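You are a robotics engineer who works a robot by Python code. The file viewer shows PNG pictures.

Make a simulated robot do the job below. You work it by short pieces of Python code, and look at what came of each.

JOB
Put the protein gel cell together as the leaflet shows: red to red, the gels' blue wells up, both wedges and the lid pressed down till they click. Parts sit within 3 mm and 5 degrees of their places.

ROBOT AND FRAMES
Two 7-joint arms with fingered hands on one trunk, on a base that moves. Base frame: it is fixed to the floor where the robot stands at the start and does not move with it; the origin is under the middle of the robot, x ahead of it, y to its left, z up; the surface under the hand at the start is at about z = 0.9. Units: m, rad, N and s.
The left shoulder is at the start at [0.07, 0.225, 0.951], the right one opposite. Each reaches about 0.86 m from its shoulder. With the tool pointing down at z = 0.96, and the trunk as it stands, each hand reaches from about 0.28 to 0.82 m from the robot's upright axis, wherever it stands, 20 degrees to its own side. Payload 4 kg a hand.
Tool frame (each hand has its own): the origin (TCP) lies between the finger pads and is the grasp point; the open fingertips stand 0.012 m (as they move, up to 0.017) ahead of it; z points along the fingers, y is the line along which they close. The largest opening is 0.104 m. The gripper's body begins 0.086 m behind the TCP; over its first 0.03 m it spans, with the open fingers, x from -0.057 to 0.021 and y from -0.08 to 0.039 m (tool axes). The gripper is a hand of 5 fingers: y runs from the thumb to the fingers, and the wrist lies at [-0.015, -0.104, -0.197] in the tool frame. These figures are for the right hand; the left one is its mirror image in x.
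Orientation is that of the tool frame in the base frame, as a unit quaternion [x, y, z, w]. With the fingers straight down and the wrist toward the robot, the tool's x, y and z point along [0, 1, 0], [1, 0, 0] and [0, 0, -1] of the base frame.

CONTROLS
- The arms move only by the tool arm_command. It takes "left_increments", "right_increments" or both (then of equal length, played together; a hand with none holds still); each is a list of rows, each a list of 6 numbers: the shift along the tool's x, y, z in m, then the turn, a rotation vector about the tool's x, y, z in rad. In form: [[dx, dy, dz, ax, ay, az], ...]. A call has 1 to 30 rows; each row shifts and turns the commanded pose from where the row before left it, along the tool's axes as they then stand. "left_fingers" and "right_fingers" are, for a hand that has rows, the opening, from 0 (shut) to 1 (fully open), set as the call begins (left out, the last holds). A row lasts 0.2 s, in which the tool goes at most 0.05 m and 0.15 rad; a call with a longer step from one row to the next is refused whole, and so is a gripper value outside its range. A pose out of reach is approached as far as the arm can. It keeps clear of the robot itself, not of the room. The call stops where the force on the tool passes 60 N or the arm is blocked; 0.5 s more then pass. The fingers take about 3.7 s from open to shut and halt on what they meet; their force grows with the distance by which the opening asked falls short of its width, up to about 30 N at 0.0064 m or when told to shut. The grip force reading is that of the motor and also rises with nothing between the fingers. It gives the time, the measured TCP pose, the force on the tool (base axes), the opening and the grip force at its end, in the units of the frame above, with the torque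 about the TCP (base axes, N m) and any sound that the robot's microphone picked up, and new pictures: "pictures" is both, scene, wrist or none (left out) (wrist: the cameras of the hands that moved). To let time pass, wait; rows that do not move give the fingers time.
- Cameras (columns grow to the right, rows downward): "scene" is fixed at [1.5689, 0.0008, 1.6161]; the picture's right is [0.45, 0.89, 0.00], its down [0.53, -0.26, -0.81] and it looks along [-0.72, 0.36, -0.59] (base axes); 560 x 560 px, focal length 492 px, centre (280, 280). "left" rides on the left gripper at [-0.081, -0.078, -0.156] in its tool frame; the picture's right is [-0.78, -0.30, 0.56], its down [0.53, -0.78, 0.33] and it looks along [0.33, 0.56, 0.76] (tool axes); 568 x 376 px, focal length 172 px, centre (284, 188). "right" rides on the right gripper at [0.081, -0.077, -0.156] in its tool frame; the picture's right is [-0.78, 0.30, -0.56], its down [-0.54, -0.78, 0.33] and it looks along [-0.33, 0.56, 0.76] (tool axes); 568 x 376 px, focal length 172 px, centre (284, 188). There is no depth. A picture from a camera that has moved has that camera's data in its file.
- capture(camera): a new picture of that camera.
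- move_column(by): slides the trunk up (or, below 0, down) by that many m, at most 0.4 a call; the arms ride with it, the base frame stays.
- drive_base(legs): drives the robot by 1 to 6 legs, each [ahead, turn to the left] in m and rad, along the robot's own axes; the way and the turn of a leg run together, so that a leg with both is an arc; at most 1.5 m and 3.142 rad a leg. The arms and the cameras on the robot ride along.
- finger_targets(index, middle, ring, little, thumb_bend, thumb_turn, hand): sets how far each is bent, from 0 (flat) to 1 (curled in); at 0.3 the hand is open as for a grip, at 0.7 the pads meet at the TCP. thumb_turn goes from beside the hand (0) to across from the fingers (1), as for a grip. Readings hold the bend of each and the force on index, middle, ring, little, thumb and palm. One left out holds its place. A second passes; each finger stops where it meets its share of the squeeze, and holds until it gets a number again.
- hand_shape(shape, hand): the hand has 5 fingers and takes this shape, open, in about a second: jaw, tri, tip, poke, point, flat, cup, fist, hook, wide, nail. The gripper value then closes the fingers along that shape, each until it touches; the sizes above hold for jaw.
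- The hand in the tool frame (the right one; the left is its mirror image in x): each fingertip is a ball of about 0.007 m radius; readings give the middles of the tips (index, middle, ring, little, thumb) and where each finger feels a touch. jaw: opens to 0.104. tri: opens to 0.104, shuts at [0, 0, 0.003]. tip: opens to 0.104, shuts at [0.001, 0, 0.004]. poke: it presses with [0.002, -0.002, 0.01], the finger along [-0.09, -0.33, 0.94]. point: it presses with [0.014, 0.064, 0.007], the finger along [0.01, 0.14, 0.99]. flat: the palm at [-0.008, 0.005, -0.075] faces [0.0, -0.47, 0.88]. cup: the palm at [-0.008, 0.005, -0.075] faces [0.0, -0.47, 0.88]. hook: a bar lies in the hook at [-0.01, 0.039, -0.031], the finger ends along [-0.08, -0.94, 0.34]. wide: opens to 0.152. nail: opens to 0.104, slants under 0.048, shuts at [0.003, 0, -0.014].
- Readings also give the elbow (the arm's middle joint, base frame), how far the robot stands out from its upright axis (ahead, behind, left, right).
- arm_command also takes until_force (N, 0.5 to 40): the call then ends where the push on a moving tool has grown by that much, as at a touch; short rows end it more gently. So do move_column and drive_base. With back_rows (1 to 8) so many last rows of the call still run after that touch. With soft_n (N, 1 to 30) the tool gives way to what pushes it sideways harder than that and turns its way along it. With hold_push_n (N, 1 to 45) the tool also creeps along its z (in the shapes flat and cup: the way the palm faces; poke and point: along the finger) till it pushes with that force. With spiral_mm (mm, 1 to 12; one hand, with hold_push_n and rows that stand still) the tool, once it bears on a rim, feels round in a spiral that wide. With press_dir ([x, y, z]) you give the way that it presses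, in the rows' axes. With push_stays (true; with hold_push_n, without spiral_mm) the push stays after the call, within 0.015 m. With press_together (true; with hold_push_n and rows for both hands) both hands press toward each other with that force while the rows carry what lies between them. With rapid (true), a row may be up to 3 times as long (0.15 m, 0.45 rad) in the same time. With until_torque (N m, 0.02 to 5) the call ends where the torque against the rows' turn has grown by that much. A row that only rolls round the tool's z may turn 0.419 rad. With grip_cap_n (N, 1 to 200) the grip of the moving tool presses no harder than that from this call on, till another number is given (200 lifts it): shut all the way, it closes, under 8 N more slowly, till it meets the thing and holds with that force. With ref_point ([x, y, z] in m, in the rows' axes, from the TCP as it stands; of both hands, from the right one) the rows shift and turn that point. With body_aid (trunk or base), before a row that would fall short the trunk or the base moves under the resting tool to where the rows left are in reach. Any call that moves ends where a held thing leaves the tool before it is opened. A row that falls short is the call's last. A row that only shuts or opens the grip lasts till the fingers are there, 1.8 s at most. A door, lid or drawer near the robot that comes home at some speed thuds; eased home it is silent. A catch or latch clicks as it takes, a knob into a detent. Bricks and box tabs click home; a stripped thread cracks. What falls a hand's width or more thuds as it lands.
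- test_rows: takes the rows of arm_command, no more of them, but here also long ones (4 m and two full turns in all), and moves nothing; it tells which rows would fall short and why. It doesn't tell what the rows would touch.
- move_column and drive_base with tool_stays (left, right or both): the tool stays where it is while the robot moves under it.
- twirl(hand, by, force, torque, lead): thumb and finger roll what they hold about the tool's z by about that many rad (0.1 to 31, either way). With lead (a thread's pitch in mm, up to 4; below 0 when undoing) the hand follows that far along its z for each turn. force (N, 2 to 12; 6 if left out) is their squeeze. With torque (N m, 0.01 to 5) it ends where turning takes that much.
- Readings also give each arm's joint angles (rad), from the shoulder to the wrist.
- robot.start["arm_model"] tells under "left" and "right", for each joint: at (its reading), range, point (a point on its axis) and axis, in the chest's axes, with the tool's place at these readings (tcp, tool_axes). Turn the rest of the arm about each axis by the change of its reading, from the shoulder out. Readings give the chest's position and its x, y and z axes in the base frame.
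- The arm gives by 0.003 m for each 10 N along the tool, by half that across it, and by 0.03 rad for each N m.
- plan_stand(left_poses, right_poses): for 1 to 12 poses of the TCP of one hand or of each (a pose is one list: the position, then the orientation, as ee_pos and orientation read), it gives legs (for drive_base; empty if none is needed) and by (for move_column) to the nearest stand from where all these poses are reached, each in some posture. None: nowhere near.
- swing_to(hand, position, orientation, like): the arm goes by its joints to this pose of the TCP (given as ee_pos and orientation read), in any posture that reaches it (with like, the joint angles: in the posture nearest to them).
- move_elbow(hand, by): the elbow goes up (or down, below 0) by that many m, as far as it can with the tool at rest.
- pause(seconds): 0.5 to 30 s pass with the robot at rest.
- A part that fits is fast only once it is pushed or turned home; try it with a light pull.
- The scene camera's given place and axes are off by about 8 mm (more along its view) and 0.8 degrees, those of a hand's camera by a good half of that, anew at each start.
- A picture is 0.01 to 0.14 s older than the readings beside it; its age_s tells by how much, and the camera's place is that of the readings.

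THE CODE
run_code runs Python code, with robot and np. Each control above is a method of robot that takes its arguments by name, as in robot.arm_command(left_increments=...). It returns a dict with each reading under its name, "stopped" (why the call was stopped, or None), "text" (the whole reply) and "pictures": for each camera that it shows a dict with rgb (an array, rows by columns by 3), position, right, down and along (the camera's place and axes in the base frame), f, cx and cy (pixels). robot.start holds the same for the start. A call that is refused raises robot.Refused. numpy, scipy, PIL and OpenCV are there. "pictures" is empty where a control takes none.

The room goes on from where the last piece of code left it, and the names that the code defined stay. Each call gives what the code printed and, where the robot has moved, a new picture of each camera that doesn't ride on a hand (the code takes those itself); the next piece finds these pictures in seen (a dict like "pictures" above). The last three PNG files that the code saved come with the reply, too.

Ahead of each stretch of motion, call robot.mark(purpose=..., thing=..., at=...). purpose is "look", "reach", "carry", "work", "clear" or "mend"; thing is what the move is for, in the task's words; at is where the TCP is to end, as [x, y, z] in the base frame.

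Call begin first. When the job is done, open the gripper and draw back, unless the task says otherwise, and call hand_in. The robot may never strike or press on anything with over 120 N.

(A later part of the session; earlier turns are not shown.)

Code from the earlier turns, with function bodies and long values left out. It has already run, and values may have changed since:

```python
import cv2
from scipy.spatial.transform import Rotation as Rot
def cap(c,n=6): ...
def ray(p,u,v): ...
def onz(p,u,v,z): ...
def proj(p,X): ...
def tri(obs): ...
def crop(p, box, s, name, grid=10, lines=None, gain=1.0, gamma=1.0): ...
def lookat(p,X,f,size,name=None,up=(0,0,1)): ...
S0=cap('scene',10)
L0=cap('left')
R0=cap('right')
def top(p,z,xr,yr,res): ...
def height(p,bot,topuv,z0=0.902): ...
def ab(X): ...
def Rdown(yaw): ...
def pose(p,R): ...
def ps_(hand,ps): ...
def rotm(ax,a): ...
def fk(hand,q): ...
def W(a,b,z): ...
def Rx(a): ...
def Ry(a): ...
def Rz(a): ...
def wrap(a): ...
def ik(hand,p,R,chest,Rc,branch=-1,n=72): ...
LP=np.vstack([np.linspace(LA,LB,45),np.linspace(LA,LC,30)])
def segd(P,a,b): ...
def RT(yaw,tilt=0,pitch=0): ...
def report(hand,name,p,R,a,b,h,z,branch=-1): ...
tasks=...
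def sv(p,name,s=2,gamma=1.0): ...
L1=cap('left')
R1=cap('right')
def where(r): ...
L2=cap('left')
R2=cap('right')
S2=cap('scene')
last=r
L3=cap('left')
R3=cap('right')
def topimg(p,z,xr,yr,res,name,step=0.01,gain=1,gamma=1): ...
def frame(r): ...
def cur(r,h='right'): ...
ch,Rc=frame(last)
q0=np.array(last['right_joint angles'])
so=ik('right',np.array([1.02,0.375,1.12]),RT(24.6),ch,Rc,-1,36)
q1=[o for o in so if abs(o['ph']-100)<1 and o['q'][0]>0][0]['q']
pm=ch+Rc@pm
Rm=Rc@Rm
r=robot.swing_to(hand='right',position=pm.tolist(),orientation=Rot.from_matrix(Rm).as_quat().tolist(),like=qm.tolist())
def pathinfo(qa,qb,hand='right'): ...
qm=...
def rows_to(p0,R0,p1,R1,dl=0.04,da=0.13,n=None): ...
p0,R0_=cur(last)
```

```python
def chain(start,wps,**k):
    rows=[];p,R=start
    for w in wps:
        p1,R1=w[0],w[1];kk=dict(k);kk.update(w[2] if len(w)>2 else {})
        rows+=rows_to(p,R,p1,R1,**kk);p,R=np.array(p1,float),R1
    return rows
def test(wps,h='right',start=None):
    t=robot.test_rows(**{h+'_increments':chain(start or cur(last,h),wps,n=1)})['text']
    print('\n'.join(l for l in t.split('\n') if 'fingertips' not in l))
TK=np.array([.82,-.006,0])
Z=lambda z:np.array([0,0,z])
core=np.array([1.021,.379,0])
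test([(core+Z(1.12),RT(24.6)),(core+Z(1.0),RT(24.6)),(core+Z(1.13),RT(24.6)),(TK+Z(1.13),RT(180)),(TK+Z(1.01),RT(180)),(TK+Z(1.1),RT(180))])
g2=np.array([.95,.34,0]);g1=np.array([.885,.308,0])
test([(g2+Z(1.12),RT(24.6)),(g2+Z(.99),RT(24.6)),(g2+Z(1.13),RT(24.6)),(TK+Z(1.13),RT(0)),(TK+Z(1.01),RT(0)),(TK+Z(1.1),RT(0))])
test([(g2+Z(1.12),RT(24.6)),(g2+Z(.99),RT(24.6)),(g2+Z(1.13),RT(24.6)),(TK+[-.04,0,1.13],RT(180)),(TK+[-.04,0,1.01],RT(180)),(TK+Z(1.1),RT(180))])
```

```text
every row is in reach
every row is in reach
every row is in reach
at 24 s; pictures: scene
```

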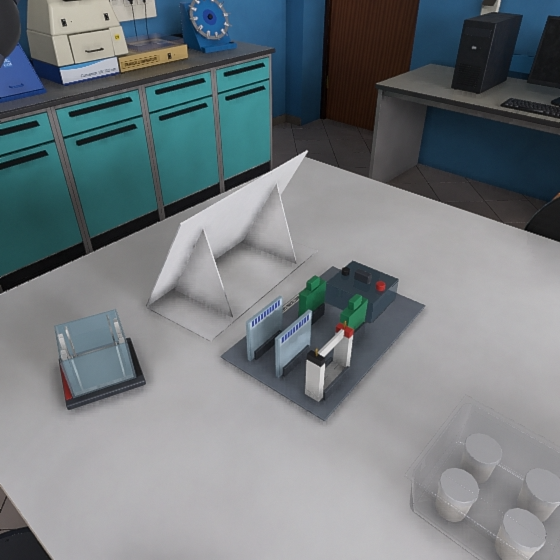

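```python
def show(r,h='right'):
    p,R=cur(r,h)
    print('t',r['time_s'],'p',p,'yaw',np.degrees(np.arctan2(R[1,1],R[0,1])).round(2),'z',R[:,2].round(4),'F',r[h+'_force'],'M',r[h+'_moment'],'w',r[h+'_gripper_width'],'gf',r[h+'_gripper_force'],'ff',r[h+'_finger forces'],'\n  q',r[h+'_joint angles'],'elb',r[h+'_elbow'],'stop',r['stopped'])
    for k in r:
        if k not in robot.start and k!='pictures': print('  *',k,r[k])
def go(wps,h='right',fingers=None,dl=0.04,da=0.13,start=None,still=0,**k):
    global last
    rows=chain(start or cur(last,h),wps,dl=dl,da=da)+[[0.]*6]*still
    if fingers is not None: k[h+'_fingers']=float(fingers)
    while rows:
        last=robot.arm_command(**{h+'_increments':rows[:30]},**k);rows=rows[30:]
        if last['stopped']:break
    show(last,h);return last
robot.mark(purpose="reach",thing="electrode core",at=[1.021,0.379,1.0])
last=robot.hand_shape(shape='tri',hand='right')
r=go([([1.02,.375,1.11],RT(24.6))],fingers=0.45)
print(r['right_fingertips'],r['right_bend'],r['chest position'],r['chest axes'])
R4=cap('right');S4=cap('scene');sv(R4,'a.png');rd4=last
```

```text
t 28.5 p [1.018  0.3728 1.1058] yaw 24.34 z [-0.0011 -0.0017 -1.    ] F [0.3, 0.1, -0.7] M [0.04, 0.03, 0.01] w 0.0464 gf 0.1 ff [0.0, 0.0, 0.1, 0.1, 0.0, 0.0] 
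  q [1.745, 0.695, -1.899, 1.121, -1.955, 1.679, -1.201] elb [1.1358, 0.0868, 1.3435] stop None
  * right joints allow a turn about the tool's z of [0.698, -1.571]
[[0.0091, 0.0302, 0.0034], [-0.0093, 0.031, 0.0051], [-0.0254, -0.0069, -0.0543], [-0.0356, -0.0075, -0.0625], [0.0, -0.0306, 0.0026]] [0.52, 0.52, 0.95, 0.96, 0.52, 1.0] [0.8763, -0.3841, 1.2991] [[-0.3893, 0.9211, 0.0001], [-0.9211, -0.3893, -0.0003], [-0.0003, -0.0002, 1.0]]
at 28 s; pictures: scene, a.png
```

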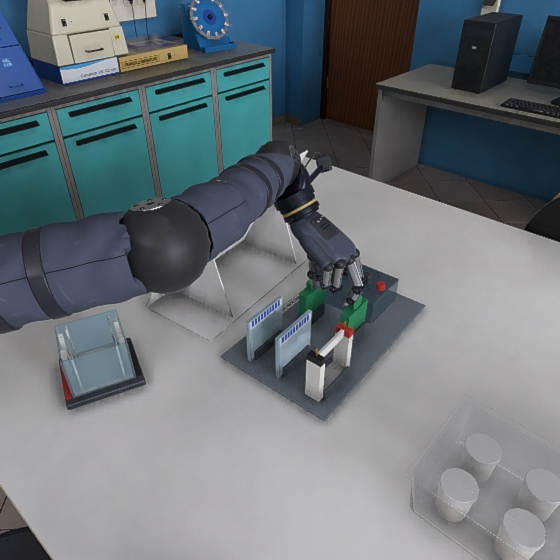

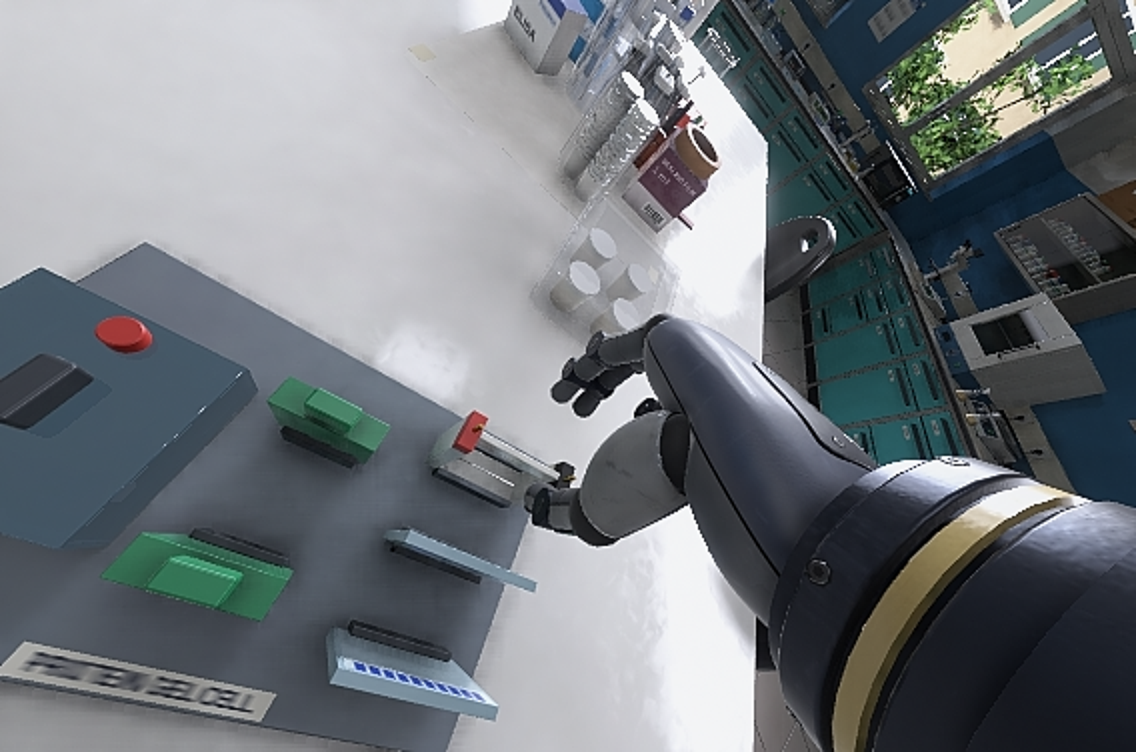

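```python
crop(R4,(205,195,300,265),12,'a.png',grid=5)
crop(R4,(155,255,280,370),9,'b.png',grid=5)
crop(R4,(40,175,205,320),7,'c.png',grid=10);
```

```text
at 28 s; pictures: a.png, b.png, c.png
```

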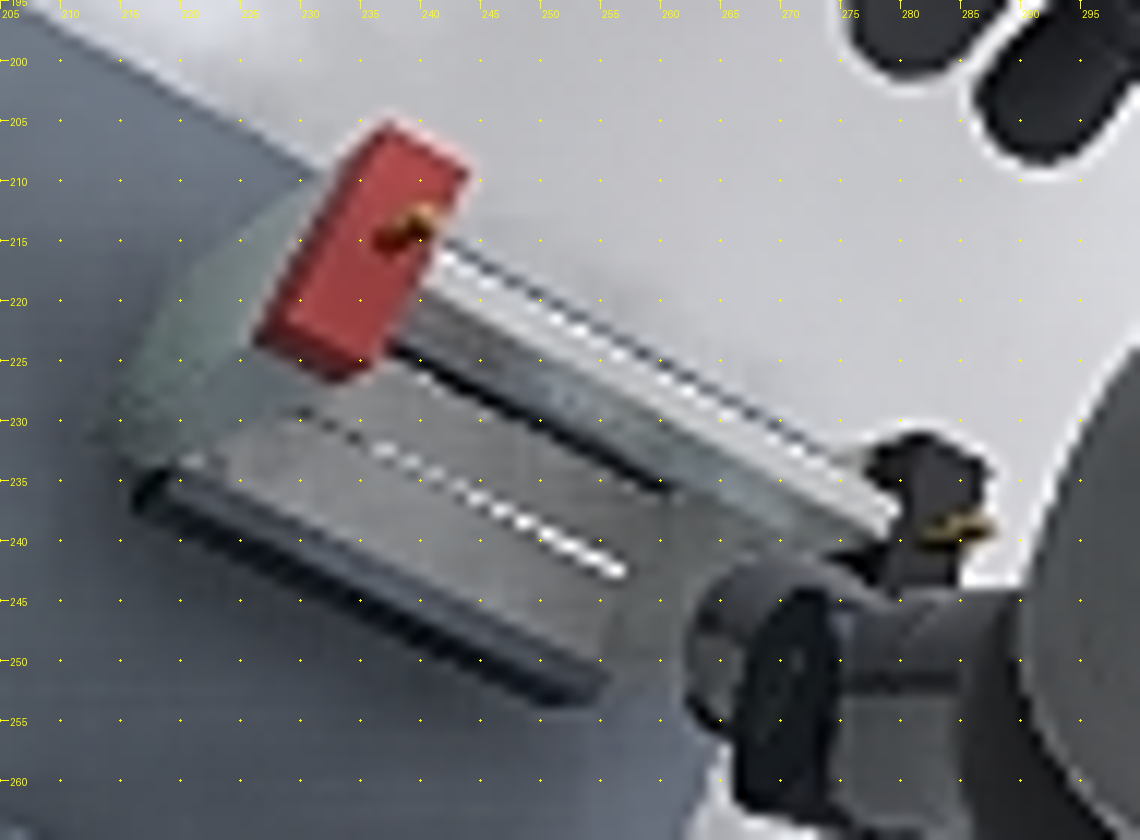

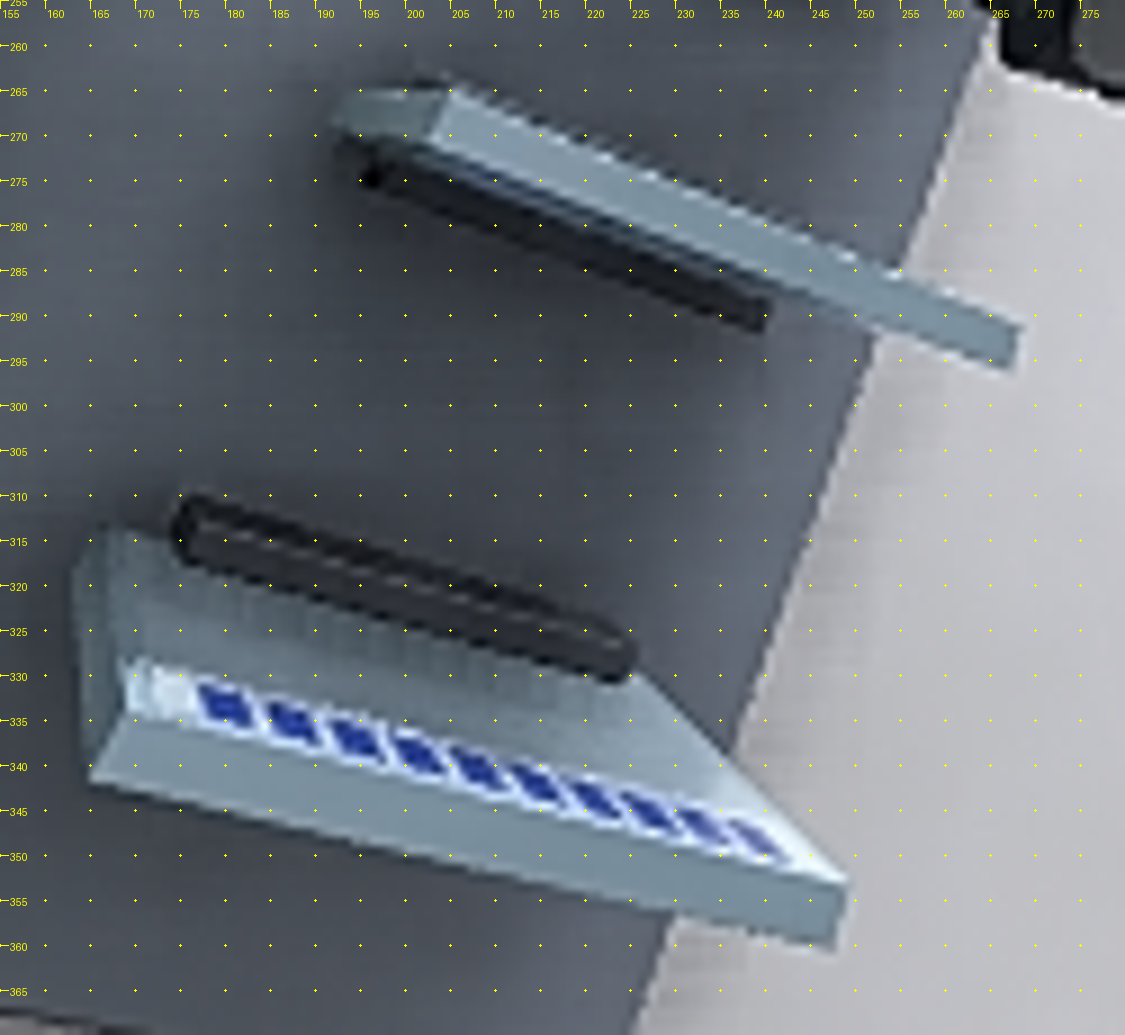

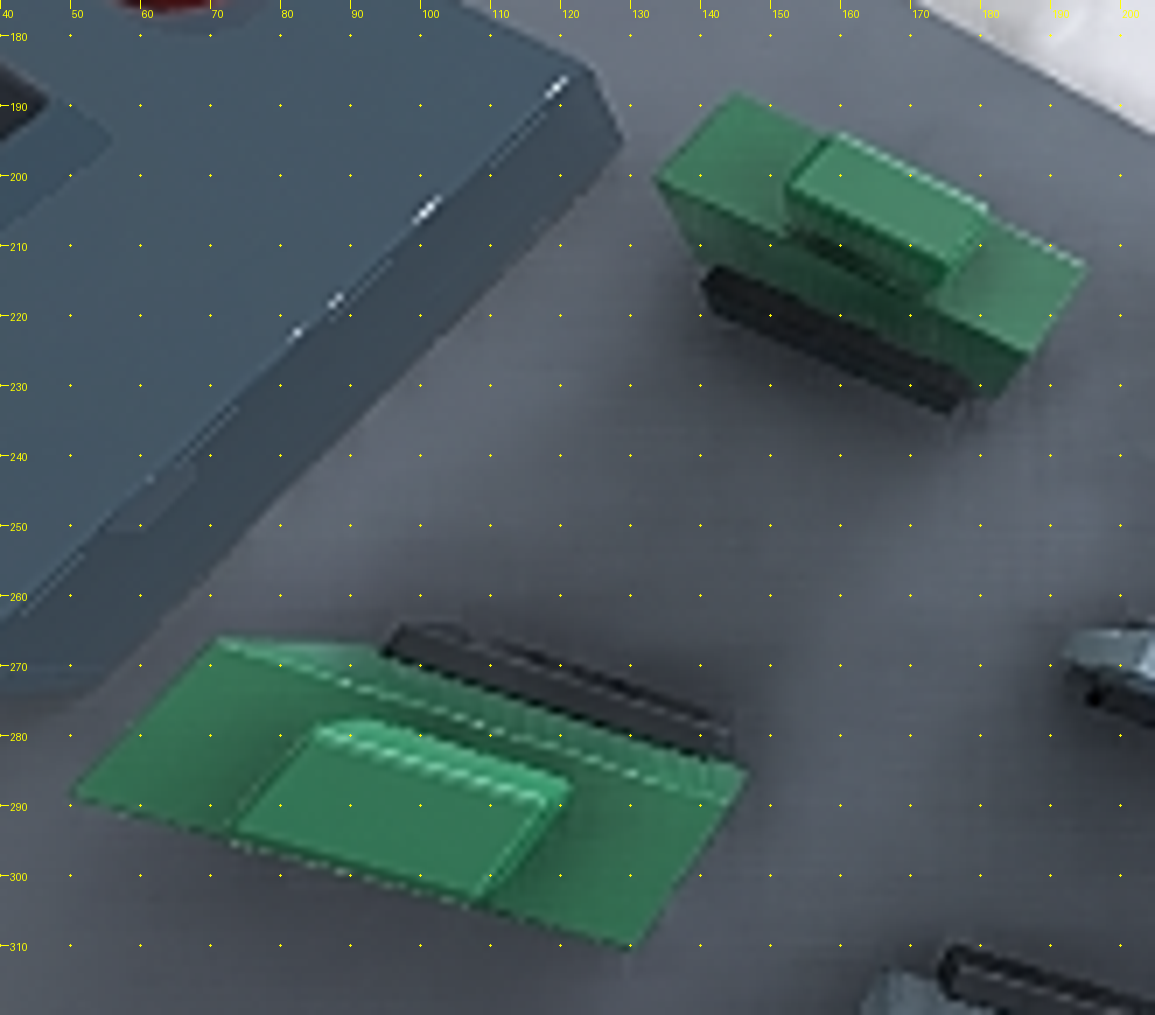

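```python
from scipy.optimize import least_squares
from scipy.ndimage import map_coordinates, gaussian_filter
VW=dict(S0=S0,R0=R0,R1=R1,R2=R2,R3=R3,R4=R4,L0=L0,L1=L1,L2=L2,L3=L3)
def corr(p,c):
    M=np.c_[p['right'],p['down'],p['along']];u,_,vt=np.linalg.svd(M);M=u@vt
    M2=M@Rot.from_rotvec(c[3:6]).as_matrix();q=dict(p);q['position']=p['position']+M@c[:3]
    q['right'],q['down'],q['along']=M2.T;return q
PT=dict(mA=[('S0',221,356),('R3',241,283.5),('L2',267.5,265.5)],mB=[('S0',324.5,420.5),('R3',287.8,300.5)],mC=[('S0',425.3,305.5),('R4',73,121)],mD=[('S0',333,266),('L2',217,296)],
 tc=[('R0',318,312),('R1',71,217.5),('L1',373,217),('L3',479,336.5)],tf=[('S0',308,157),('R3',235,94),('L3',305.5,88.5)],
 lr=[('S0',180.5,223.5),('R0',211,37),('R3',248.7,276),('L2',226,295)],ll=[('S0',307.5,150.5),('R3',281.5,166.5),('L3',419,11)],
 pr=[('S0',345.3,327),('R4',237.3,215)],pb=[('S0',316.7,355),('R4',282.5,239.5)],lk=[('S0',380.7,283.7),('R4',61,166)],
 g2a=[('S0',275,337.7),('R4',267.3,296.3)],g2b=[('S0',312,310.7),('R4',205.5,264.5)],g1a=[('S0',246,321.5),('R4',247.7,360.7)],g1b=[('S0',282.3,297),('R4',169.3,334.3)],
 w2a=[('S0',368,299.3),('R4',145.2,188)],w2b=[('S0',340,314),('R4',186.8,225.3)],w1a=[('S0',326.3,281.5),('R4',71,266)],w1b=[('S0',299,293.5),('R4',130.5,310.8)],
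 T1=[('S0',54,325.3),('R0',280,180.5)],T2=[('S0',116,308.7),('L1',312.3,344.2),('L2',283,300)],T3=[('R0',261.3,129.7),('L1',285.3,335.5),('R3',*proj(R3,[.8745,.05,1.005]))],T4=[('R0',292.2,154.3),('L1',286,299.3),('R3',*proj(R3,[.8735,-.0605,1.005]))])
names=list(PT);X0=np.array([tri([(VW[v],a,b) for v,a,b in PT[n]])[0] for n in names])
CI=dict(S=0,R=1,L=2);SIG=np.array([[.005,.005,.008,.008,.008,.008],[.003,.003,.004,.005,.005,.005],[.003,.003,.004,.005,.005,.005]])
def res(x):
    c=x[:18].reshape(3,6);X=x[18:].reshape(-1,3);V_={k:corr(p,c[CI[k[0]]]) for k,p in VW.items()}
    return np.r_[np.concatenate([(proj(V_[v],X[i])-[a,b])/.5 for i,n in enumerate(names) for v,a,b in PT[n]]),(c/SIG).ravel()]
s=least_squares(res,np.r_[np.zeros(18),X0.ravel()],loss='soft_l1',x_scale=.01)
CAL=s.x[:18].reshape(3,6);print(CAL);XP=dict(zip(names,s.x[18:].reshape(-1,3)))
print(np.sqrt(np.diag(np.linalg.inv(s.jac.T@s.jac)))[:18].reshape(3,6))
for n in names: print(n,XP[n],[(v,(proj(corr(VW[v],CAL[CI[v[0]]]),XP[n])-[a,b]).round(1).tolist()) for v,a,b in PT[n]])
p,R=cur(rd4);tips=p+np.array(rd4['right_fingertips'])@R.T
print(proj(R4,tips),proj(corr(R4,CAL[1]),tips),proj(corr(S4,CAL[0]),tips))
def circ(pp,X,r=.007):
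    a=X-pp['position'];a/=np.linalg.norm(a);e=np.cross(a,[0,0,1]);e/=np.linalg.norm(e);f=np.cross(a,e)
    P_=[X+r*(np.cos(t)*e+np.sin(t)*f) for t in np.linspace(0,2*np.pi,25)];return list(zip(P_[:-1],P_[1:]))
pp=corr(R4,CAL[1]);crop(pp,(250,175,320,270),10,'a.png',lines=sum([circ(pp,t) for t in tips],[]))
pp=corr(S4,CAL[0]);crop(pp,(295,245,375,320),12,'b.png',lines=sum([circ(pp,t) for t in tips],[]));
```

```text
[[ 0.0007  0.0002  0.017  -0.0087  0.002  -0.0009]
 [ 0.0031 -0.0036  0.001  -0.0011 -0.0057  0.0029]
 [ 0.0017  0.0048 -0.0019 -0.0084 -0.0015 -0.0007]]
[[0.0035 0.0036 0.0037 0.0038 0.0036 0.0033]
 [0.0025 0.0019 0.0024 0.0029 0.0035 0.0028]
 [0.0025 0.0035 0.003  0.004  0.0029 0.0021]]
mA [0.8838 0.215  0.902 ] [('S0', [-0.1, 0.1]), ('R3', [0.3, 0.0]), ('L2', [-0.0, 0.3])]
mB [1.1111 0.3181 0.9051] [('S0', [-0.0, 0.0]), ('R3', [0.1, -0.0])]
mC [0.9449 0.678  0.9071] [('S0', [0.1, -0.1]), ('R4', [0.0, 0.1])]
mD [0.7131 0.58   0.8997] [('S0', [-0.0, 0.0]), ('L2', [-0.0, 0.0])]
tc [ 0.534  -0.3642  0.8951] [('R0', [-0.0, -0.6]), ('R1', [-0.3, -1.2]), ('L1', [0.8, -0.4]), ('L3', [-0.6, 0.1])]
tf [0.0507 0.8789 0.8844] [('S0', [-0.1, 0.1]), ('R3', [0.2, 0.0]), ('L3', [-0.2, -0.1])]
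lr [0.7929 0.1926 1.1627] [('S0', [0.1, 0.0]), ('R0', [0.1, -0.0]), ('R3', [-0.4, -0.2]), ('L2', [-0.3, -0.2])]
ll [0.594  0.563  1.1613] [('S0', [0.0, -0.0]), ('R3', [-0.0, -0.1]), ('L3', [0.1, 0.0])]
pr [1.0217 0.4065 1.0137] [('S0', [-0.5, 0.0]), ('R4', [-0.0, -0.4])]
pb [1.0588 0.3271 1.0126] [('S0', [-0.1, -0.0]), ('R4', [-0.0, -0.1])]
lk [0.9036 0.5762 0.974 ] [('S0', [-0.1, 0.0]), ('R4', [-0.0, -0.0])]
g2a [0.9857 0.2856 1.0079] [('S0', [0.3, 0.1]), ('R4', [0.0, 0.2])]
g2b [0.9506 0.3802 1.008 ] [('S0', [0.2, 0.0]), ('R4', [0.0, 0.1])]
g1a [0.9225 0.2564 1.0079] [('S0', [-0.3, -0.1]), ('R4', [-0.0, -0.1])]
g1b [0.886  0.3493 1.006 ] [('S0', [-0.2, -0.1]), ('R4', [-0.0, -0.1])]
w2a [0.9534 0.5066 0.9922] [('S0', [-0.1, 0.0]), ('R4', [-0.0, -0.0])]
w2b [0.9645 0.4361 0.9894] [('S0', [0.7, -0.0]), ('R4', [0.0, 0.4])]
w1a [0.8627 0.4657 0.9893] [('S0', [0.3, 0.0]), ('R4', [0.0, 0.1])]
w1b [0.8736 0.3935 0.9905] [('S0', [-0.3, -0.1]), ('R4', [-0.0, -0.1])]
T1 [ 0.7686 -0.0591  1.0009] [('S0', [0.2, 0.0]), ('R0', [0.3, 0.2])]
T2 [0.7702 0.052  1.0003] [('S0', [-0.1, -0.0]), ('L1', [0.2, -0.0]), ('L2', [-0.2, -0.2])]
T3 [0.8737 0.0499 1.0026] [('R0', [-0.0, 0.1]), ('L1', [0.3, 0.3]), ('R3', [0.1, 0.6])]
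T4 [ 0.8716 -0.0609  1.0035] [('R0', [-0.1, -0.0]), ('L1', [0.3, 0.3]), ('R3', [0.0, 0.4])]
[[283.876  194.7346]
 [294.7681 202.3731]
 [337.5375 228.4965]
 [352.7664 233.0244]
 [273.4559 246.8251]] [[282.2668 197.5817]
 [293.3309 205.118 ]
 [335.5435 232.5345]
 [350.8751 237.1712]
 [271.4753 250.5045]] [[349.0636 296.4846]
 [343.2311 302.9696]
 [320.2893 268.9179]
 [316.4285 267.3926]
 [315.761  284.5196]]
at 28 s; pictures: a.png, b.png
```

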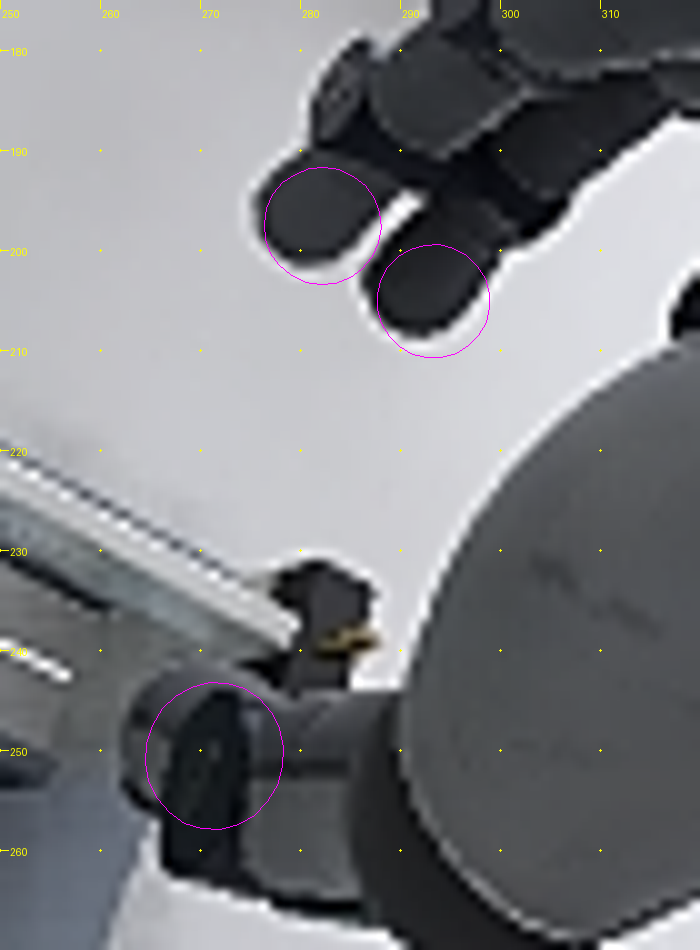

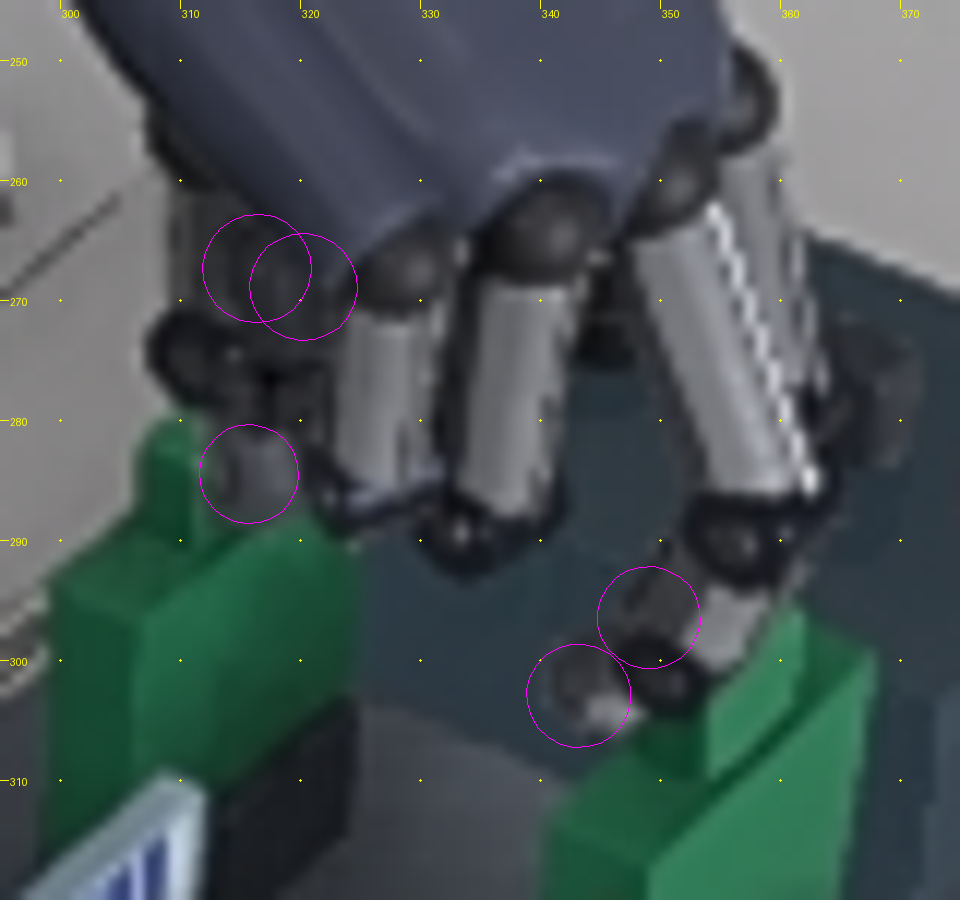

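```python
def corr(p,c):
    M=np.c_[p['right'],p['down'],p['along']];u,_,vt=np.linalg.svd(M);M=u@vt
    M2=M@Rot.from_rotvec(c[3:6]).as_matrix();q=dict(p);q['position']=p['position']+M@c[:3]
    q['right'],q['down'],q['along']=M2.T
    if len(c)>6: q['f']=p['f']*(1+c[6]);q['k']=c[7]
    return q
def proj(p,X):
    X=np.asarray(X,float)-p['position'];z=X@p['along'];x=(X@p['right'])/z;y=(X@p['down'])/z
    g=1+p.get('k',0)*np.minimum(x*x+y*y,6)
    return np.stack([p['cx']+p['f']*x*g,p['cy']+p['f']*y*g],-1)
def ray(p,u,v):
    x0=(u-p['cx'])/p['f'];y0=(v-p['cy'])/p['f'];x,y=x0,y0
    for _ in range(6): g=1+p.get('k',0)*(x*x+y*y);x,y=x0/g,y0/g
    d=p['along']+p['right']*x+p['down']*y
    return np.array(p['position']),d/np.linalg.norm(d)
# straightness of long edges (lens distortion check)
def edgefind(img,uv,n,w=3,pol=None):
    ts=np.arange(-w-1,w+1.01,.25);P_=uv[:,None,:]+ts[None,:,None]*n[:,None,:];t_=np.c_[-n[:,1],n[:,0]]
    pr=0
    for k in (-1,0,1):
        Q=P_+k*.7*t_[:,None,:]
        pr=pr+np.stack([map_coordinates(img[...,c],[Q[...,1]-.5,Q[...,0]-.5],order=1,mode='nearest') for c in range(3)],-1)/3
    g=np.linalg.norm(pr[:,6:]-pr[:,:-6],axis=-1);tt=ts[3:-3]
    i=(g*np.exp(-.5*(tt/(w*.9))**2))[:,1:-1].argmax(1)+1;k=np.arange(len(i))
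    for _ in range(3):
        i=np.clip(i+(g[k,i+1]>g[k,i]).astype(int)-(g[k,i-1]>g[k,i]).astype(int),1,len(tt)-2)
    a,b,c=g[k,i-1],g[k,i],g[k,i+1];d=np.clip(.5*(a-c)/(a-2*b+c-1e-9),-1,1)
    ok=(b>=a)&(b>=c)
    return tt[i]+.25*d,b*ok
for nm,p,A,B in [('R3',R3,(3,314),(232,96)),('R0',R0,(20,370),(310,313)),('R0',R0,(298,5),(317,305)),('S2',S2,(3,293),(215,199)),('S2',S2,(312,158),(555,240)),('L3',L3,(308,92),(477,333)),('L2',L2,(251,52),(413,372))]:
    A=np.array(A,float);B=np.array(B,float);t=np.linspace(0,1,120);uv=A+t[:,None]*(B-A);d=(B-A)/np.linalg.norm(B-A);n=np.tile([-d[1],d[0]],(120,1))
    o,g=edgefind(p['rgb'],uv,n,4);s=least_squares(lambda c:(np.polyval(c,2*t-1)-o)*(g>25),np.zeros(3),loss='cauchy',f_scale=.2);print(nm,s.x,np.median(abs(s.fun)))
```

```text
R3 [ 0.0817  0.7201 -0.3924] 0.051391663110938804
R0 [ 0.0978 -1.4426  2.5119] 0.04719246759884643
R0 [-0.0308 -0.9011  0.0196] 0.08515420633409153
S2 [ 0.0064 -0.929  -1.4836] 0.0586987289631733
S2 [-0.07   -0.1661  0.78  ] 0.048316983021243765
L3 [-0.1755  0.0822  0.9538] 0.08924125784526016
L2 [ 0.2275 -0.0736 -0.1395] 0.12723553717279618
at 28 s; pictures: none, as the robot has not moved
```

```python
SG=np.array([[x,y,z] for x in(-1,1) for y in(-1,1) for z in(-1,1)],float)
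ED=[(i,j) for i in range(8) for j in range(i+1,8) if (SG[i]!=SG[j]).sum()==1]
def bx(name,o,R,lo,hi): lo=np.array(lo,float);hi=np.array(hi,float);return name,(np.array(o,float)+R@(lo+hi)/2,R,(hi-lo)/2)
def sym(name,o,R,a,b,z0,z1,cx=0,cy=0): return bx(name,o,R,[cx-a,cy-b,z0],[cx+a,cy+b,z1])
# part frames: x = thin direction, y = long direction, origin at the top middle
def m_gel(n,o,R,P): return [sym(n,o,R,P['gel_t'],P['gel_w'],-P['gel_h'],0)]
def m_wedge(n,o,R,P): return [sym(n,o,R,P['w_t'],P['w_w'],-P['w_h'],-P['tab_h']),sym(n+'tab',o,R,P['tab_t'],P['tab_w'],-P['tab_h'],0)]
def m_core(n,o,R,P):
    c=P['c_w']-P['c_p']
    return [sym(n+'R',o,R,P['c_t'],P['c_p'],-.012,0,cy=c),sym(n+'B',o,R,P['c_t'],P['c_p'],-.012,0,cy=-c),sym(n+'pR',o,R,P['c_t'],P['c_p'],-P['c_h'],-.012,cy=c),sym(n+'pB',o,R,P['c_t'],P['c_p'],-P['c_h'],-.012,cy=-c),
      sym(n+'bar',o,R,P['bar_t'],c-P['c_p'],-P['bar_h'],0)]
def m_lid(n,o,R,P): return [sym(n,o,R,P['l_t'],P['l_w'],-P['l_h'],-P['h_h']),sym(n+'h',o,R,P['h_t'],P['h_w'],-P['h_h'],0)]
def m_tank(P):
    o=[P['k_x'],P['k_y'],P['zt']];R=Rz(P['k_a'])
    return [sym('tank',o,R,P['k_t'],P['k_w'],P['kb_h'],P['k_h']),sym('base',o,R,P['kb_t'],P['kb_w'],0,P['kb_h'])]
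def world(P):
    zt=P['zt'];zm=zt+P['m_h']
    B=[bx('table',[P['t_x'],P['t_y'],zt],Rz(P['t_a']),[0,0,-.025],[2.75,P['t_w'],0]),sym('mat',[P['m_x'],P['m_y'],zt],Rz(P['m_a']),P['m_t'],P['m_w'],0,P['m_h'])]+m_tank(P)
    for n,f,h in [('g1',m_gel,'gel_h'),('g2',m_gel,'gel_h'),('w1',m_wedge,'w_h'),('w2',m_wedge,'w_h'),('c',m_core,'c_h'),('l',m_lid,'l_h')]:
        B+=f(n,[P[n+'_x'],P[n+'_y'],zm+P[h]],Rz(P[n+'_a']),P)
    return dict(B)
HM=dict(R=np.array([(270,160),(335,150),(380,175),(440,225),(480,222),(568,245),(568,376),(380,376),(378,320),(345,262),(310,285),(245,296),(245,235),(285,222),(270,205)]),
        L=np.array([(0,222),(80,203),(125,192),(200,150),(240,142),(290,160),(290,190),(262,200),(322,255),(318,288),(255,270),(222,252),(185,305),(175,340),(140,376),(0,376)]))
from matplotlib.path import Path as MPath
def hits(o,X,box,eps=.0012):
    c,R,h=box;o_=(o-c)@R;d=(X-o)@R;L=np.linalg.norm(d,axis=1);d=d/L[:,None]+1e-12
    t1=(-h-o_)/d;t2=(h-o_)/d;tn=np.minimum(t1,t2).max(1);tf=np.maximum(t1,t2).min(1)
    return (tn<tf)&(tn<L-eps)&(tf>0)
def sample(p,B,use,mask=None,w=2,gmin=14,crease=(),step=2.0,filt=None):
    out=[];o=p['position'];H,Wd=p['rgb'].shape[:2]
    for n in use:
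        c,R,h=B[n];ol=(o-c)@R
        for i,j in ED:
            ax=[k for k in range(3) if SG[i][k]==SG[j][k]];vis=[SG[i][k]*ol[k]>h[k] for k in ax]
            if not(sum(vis)==1 or (n in crease and sum(vis)==2)): continue
            if n=='table' and (SG[i][2]<0 or SG[i][0]>0): continue
            if n in('tank','w1tab','w2tab','lh','w1','w2','g1','g2','cpR','cpB') and SG[j][2]<0: continue
            if n in('cpR','cpB') and SG[i][2]>0: continue
            A=c+R@(SG[i]*h);Bb=c+R@(SG[j]*h)
            if n=='table': t=np.linspace(.01,.99 if SG[i][0]==SG[j][0] else .45,40)
            else:
                if min((A-o)@p['along'],(Bb-o)@p['along'])<.02: continue
                Lp=np.linalg.norm(proj(p,A)-proj(p,Bb))
                if Lp<5: continue
                t=np.linspace(2/Lp,1-2/Lp,int(np.clip((Lp-4)/step,1,25)))
            S_=SG[i]+t[:,None]*(SG[j]-SG[i]);X=c+(S_*h)@R.T;ok=(X-o)@p['along']>.03
            uv=proj(p,X);d=proj(p,X+(Bb-A)*1e-3)-uv;d/=np.linalg.norm(d,axis=1)[:,None];nn=np.c_[-d[:,1],d[:,0]]
            ok&=(uv[:,0]>3)&(uv[:,0]<Wd-3)&(uv[:,1]>3)&(uv[:,1]<H-3)
            for mk in ([] if mask is None else mask if isinstance(mask,list) else [mask]): ok&=~MPath(mk).contains_points(uv)
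            for m,b in B.items():
                if m!=n and m not in('table','mat'): ok&=~hits(o,X,b)
            if filt: ok&=filt(n,S_,X)
            if not ok.any(): continue
            off,g=edgefind(p['rgb'],uv[ok],nn[ok],w);k=g>gmin
            if k.any(): out.append((n,S_[ok][k],(uv[ok]+off[:,None]*nn[ok])[k],nn[ok][k]))
    return out
def eres(p,B,obs):
    return [((proj(p,B[n][0]+(S_*B[n][2])@B[n][1].T)-uv)*nn).sum(1) for n,S_,uv,nn in obs]
def wire(B,use=None,col='magenta'):
    return [(B[n][0]+B[n][1]@(SG[i]*B[n][2]),B[n][0]+B[n][1]@(SG[j]*B[n][2]),col) for n in (use or B) if n!='table' for i,j in ED]
a0=np.radians(25)
PM=dict(zt=.9,m_h=.003,t_x=.534,t_y=-.362,t_a=np.radians(21.3),t_w=1.32,m_x=.913,m_y=.448,m_a=a0,m_t=.126,m_w=.2,k_x=.821,k_y=-.0045,k_a=-.015,k_t=.05,k_w=.0555,k_h=.103,kb_t=.062,kb_w=.069,kb_h=.01,
 gel_t=.005,gel_w=.05,gel_h=.103,w_t=.011,w_w=.034,w_h=.103,tab_h=.016,tab_t=.006,tab_w=.015,c_w=.05,c_p=.006,c_t=.015,c_h=.109,bar_t=.005,bar_h=.014,l_t=.055,l_w=.06,l_h=.077,h_h=.016,h_t=.006,h_w=.018,
 g1_x=.9042,g1_y=.3028,g1_a=a0,g2_x=.968,g2_y=.333,g2_a=a0,w1_x=.868,w1_y=.4296,w1_a=a0,w2_x=.959,w2_y=.4713,w2_a=a0,c_x=1.0403,c_y=.3668,c_a=a0,l_x=.863,l_y=.558,l_a=a0-np.pi/2)
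B=world(PM)
crop(corr(R4,CAL[1]),(0,110,300,376),4,'a.png',lines=wire(B,[n for n in B if n not in('tank','base','mat')]),grid=0)
crop(corr(S2,CAL[0]),(210,240,440,430),5,'b.png',lines=wire(B),grid=0)
crop(corr(S2,CAL[0]),(40,295,160,420),7,'c.png',lines=wire(B),grid=0);
```

```text
Traceback (most recent call last):
  File "code23", line 25, in <module>
    from matplotlib.path import Path as MPath
ModuleNotFoundError: No module named 'matplotlib'
at 28 s; pictures: none, as the robot has not moved
```

```python
def inpoly(poly,uv):
    c=np.array(poly,'float32').reshape(-1,1,2);return np.array([cv2.pointPolygonTest(c,(float(u),float(v)),False)>=0 for u,v in np.clip(uv,-1e4,1e4)])
def hits(o,X,box,eps=.0012):
    c,R,h=box;o_=(o-c)@R;d=(X-o)@R;L=np.linalg.norm(d,axis=1);d=d/L[:,None]+1e-12
    t1=(-h-o_)/d;t2=(h-o_)/d;tn=np.minimum(t1,t2).max(1);tf=np.maximum(t1,t2).min(1)
    return (tn<tf)&(tn<L-eps)&(tf>0)
def sample(p,B,use,mask=None,w=2,gmin=14,crease=(),step=2.0,filt=None,nobot=('tank','w1tab','w2tab','lh','w1','w2','g1','g2','cpR','cpB')):
    out=[];o=p['position'];H,Wd=p['rgb'].shape[:2]
    for n in use:
        c,R,h=B[n];ol=(o-c)@R
        for i,j in ED:
            ax=[k for k in range(3) if SG[i][k]==SG[j][k]];vis=[SG[i][k]*ol[k]>h[k] for k in ax]
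            if not(sum(vis)==1 or (n in crease and sum(vis)==2)): continue
            if n=='table' and (SG[i][2]<0 or SG[i][0]>0): continue
            if n in nobot and SG[j][2]<0: continue
            if n in('cpR','cpB') and SG[i][2]>0: continue
            A=c+R@(SG[i]*h);Bb=c+R@(SG[j]*h)
            if n=='table': t=np.linspace(.01,.99 if SG[i][0]==SG[j][0] else .45,40)
            else:
                if min((A-o)@p['along'],(Bb-o)@p['along'])<.02: continue
                Lp=np.linalg.norm(proj(p,A)-proj(p,Bb))
                if Lp<5: continue
                t=np.linspace(2/Lp,1-2/Lp,int(np.clip((Lp-4)/step,1,25)))
            S_=SG[i]+t[:,None]*(SG[j]-SG[i]);X=c+(S_*h)@R.T;ok=(X-o)@p['along']>.03
            uv=proj(p,X);d=proj(p,X+(Bb-A)*1e-3)-uv;d/=np.linalg.norm(d,axis=1)[:,None];nn=np.c_[-d[:,1],d[:,0]]
            ok&=(uv[:,0]>3)&(uv[:,0]<Wd-3)&(uv[:,1]>3)&(uv[:,1]<H-3)
            for mk in ([] if mask is None else mask if isinstance(mask,list) else [mask]): ok&=~inpoly(mk,uv)
            for m,b in B.items():
                if m!=n and m not in('table','mat'): ok&=~hits(o,X,b)
            if filt: ok&=filt(n,S_,X)
            if not ok.any(): continue
            off,g=edgefind(p['rgb'],uv[ok],nn[ok],w);k=g>gmin
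            if k.any(): out.append((n,S_[ok][k],(uv[ok]+off[:,None]*nn[ok])[k],nn[ok][k]))
    return out
def eres(p,B,obs):
    return [((proj(p,B[n][0]+(S_*B[n][2])@B[n][1].T)-uv)*nn).sum(1) for n,S_,uv,nn in obs]
def wire(B,use=None,col='magenta'):
    return [(B[n][0]+B[n][1]@(SG[i]*B[n][2]),B[n][0]+B[n][1]@(SG[j]*B[n][2]),col) for n in (use or B) if n!='table' for i,j in ED]
a0=np.radians(25)
PM=dict(zt=.9,m_h=.003,t_x=.534,t_y=-.362,t_a=np.radians(21.3),t_w=1.32,m_x=.913,m_y=.448,m_a=a0,m_t=.126,m_w=.2,k_x=.821,k_y=-.0045,k_a=-.015,k_t=.05,k_w=.0555,k_h=.103,kb_t=.062,kb_w=.069,kb_h=.01,
 gel_t=.005,gel_w=.05,gel_h=.103,w_t=.011,w_w=.034,w_h=.103,tab_h=.016,tab_t=.006,tab_w=.015,c_w=.05,c_p=.006,c_t=.015,c_h=.109,bar_t=.005,bar_h=.014,l_t=.055,l_w=.06,l_h=.077,h_h=.016,h_t=.006,h_w=.018,
 g1_x=.9042,g1_y=.3028,g1_a=a0,g2_x=.968,g2_y=.333,g2_a=a0,w1_x=.868,w1_y=.4296,w1_a=a0,w2_x=.959,w2_y=.4713,w2_a=a0,c_x=1.0403,c_y=.3668,c_a=a0,l_x=.863,l_y=.558,l_a=a0-np.pi/2)
B=world(PM)
crop(corr(R4,CAL[1]),(0,110,300,376),4,'a.png',lines=wire(B,[n for n in B if n not in('tank','base','mat')]),grid=0)
crop(corr(S2,CAL[0]),(210,240,440,430),5,'b.png',lines=wire(B),grid=0)
crop(corr(S2,CAL[0]),(40,295,160,420),7,'c.png',lines=wire(B),grid=0);
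```

```text
at 28 s; pictures: a.png, b.png, c.png
```

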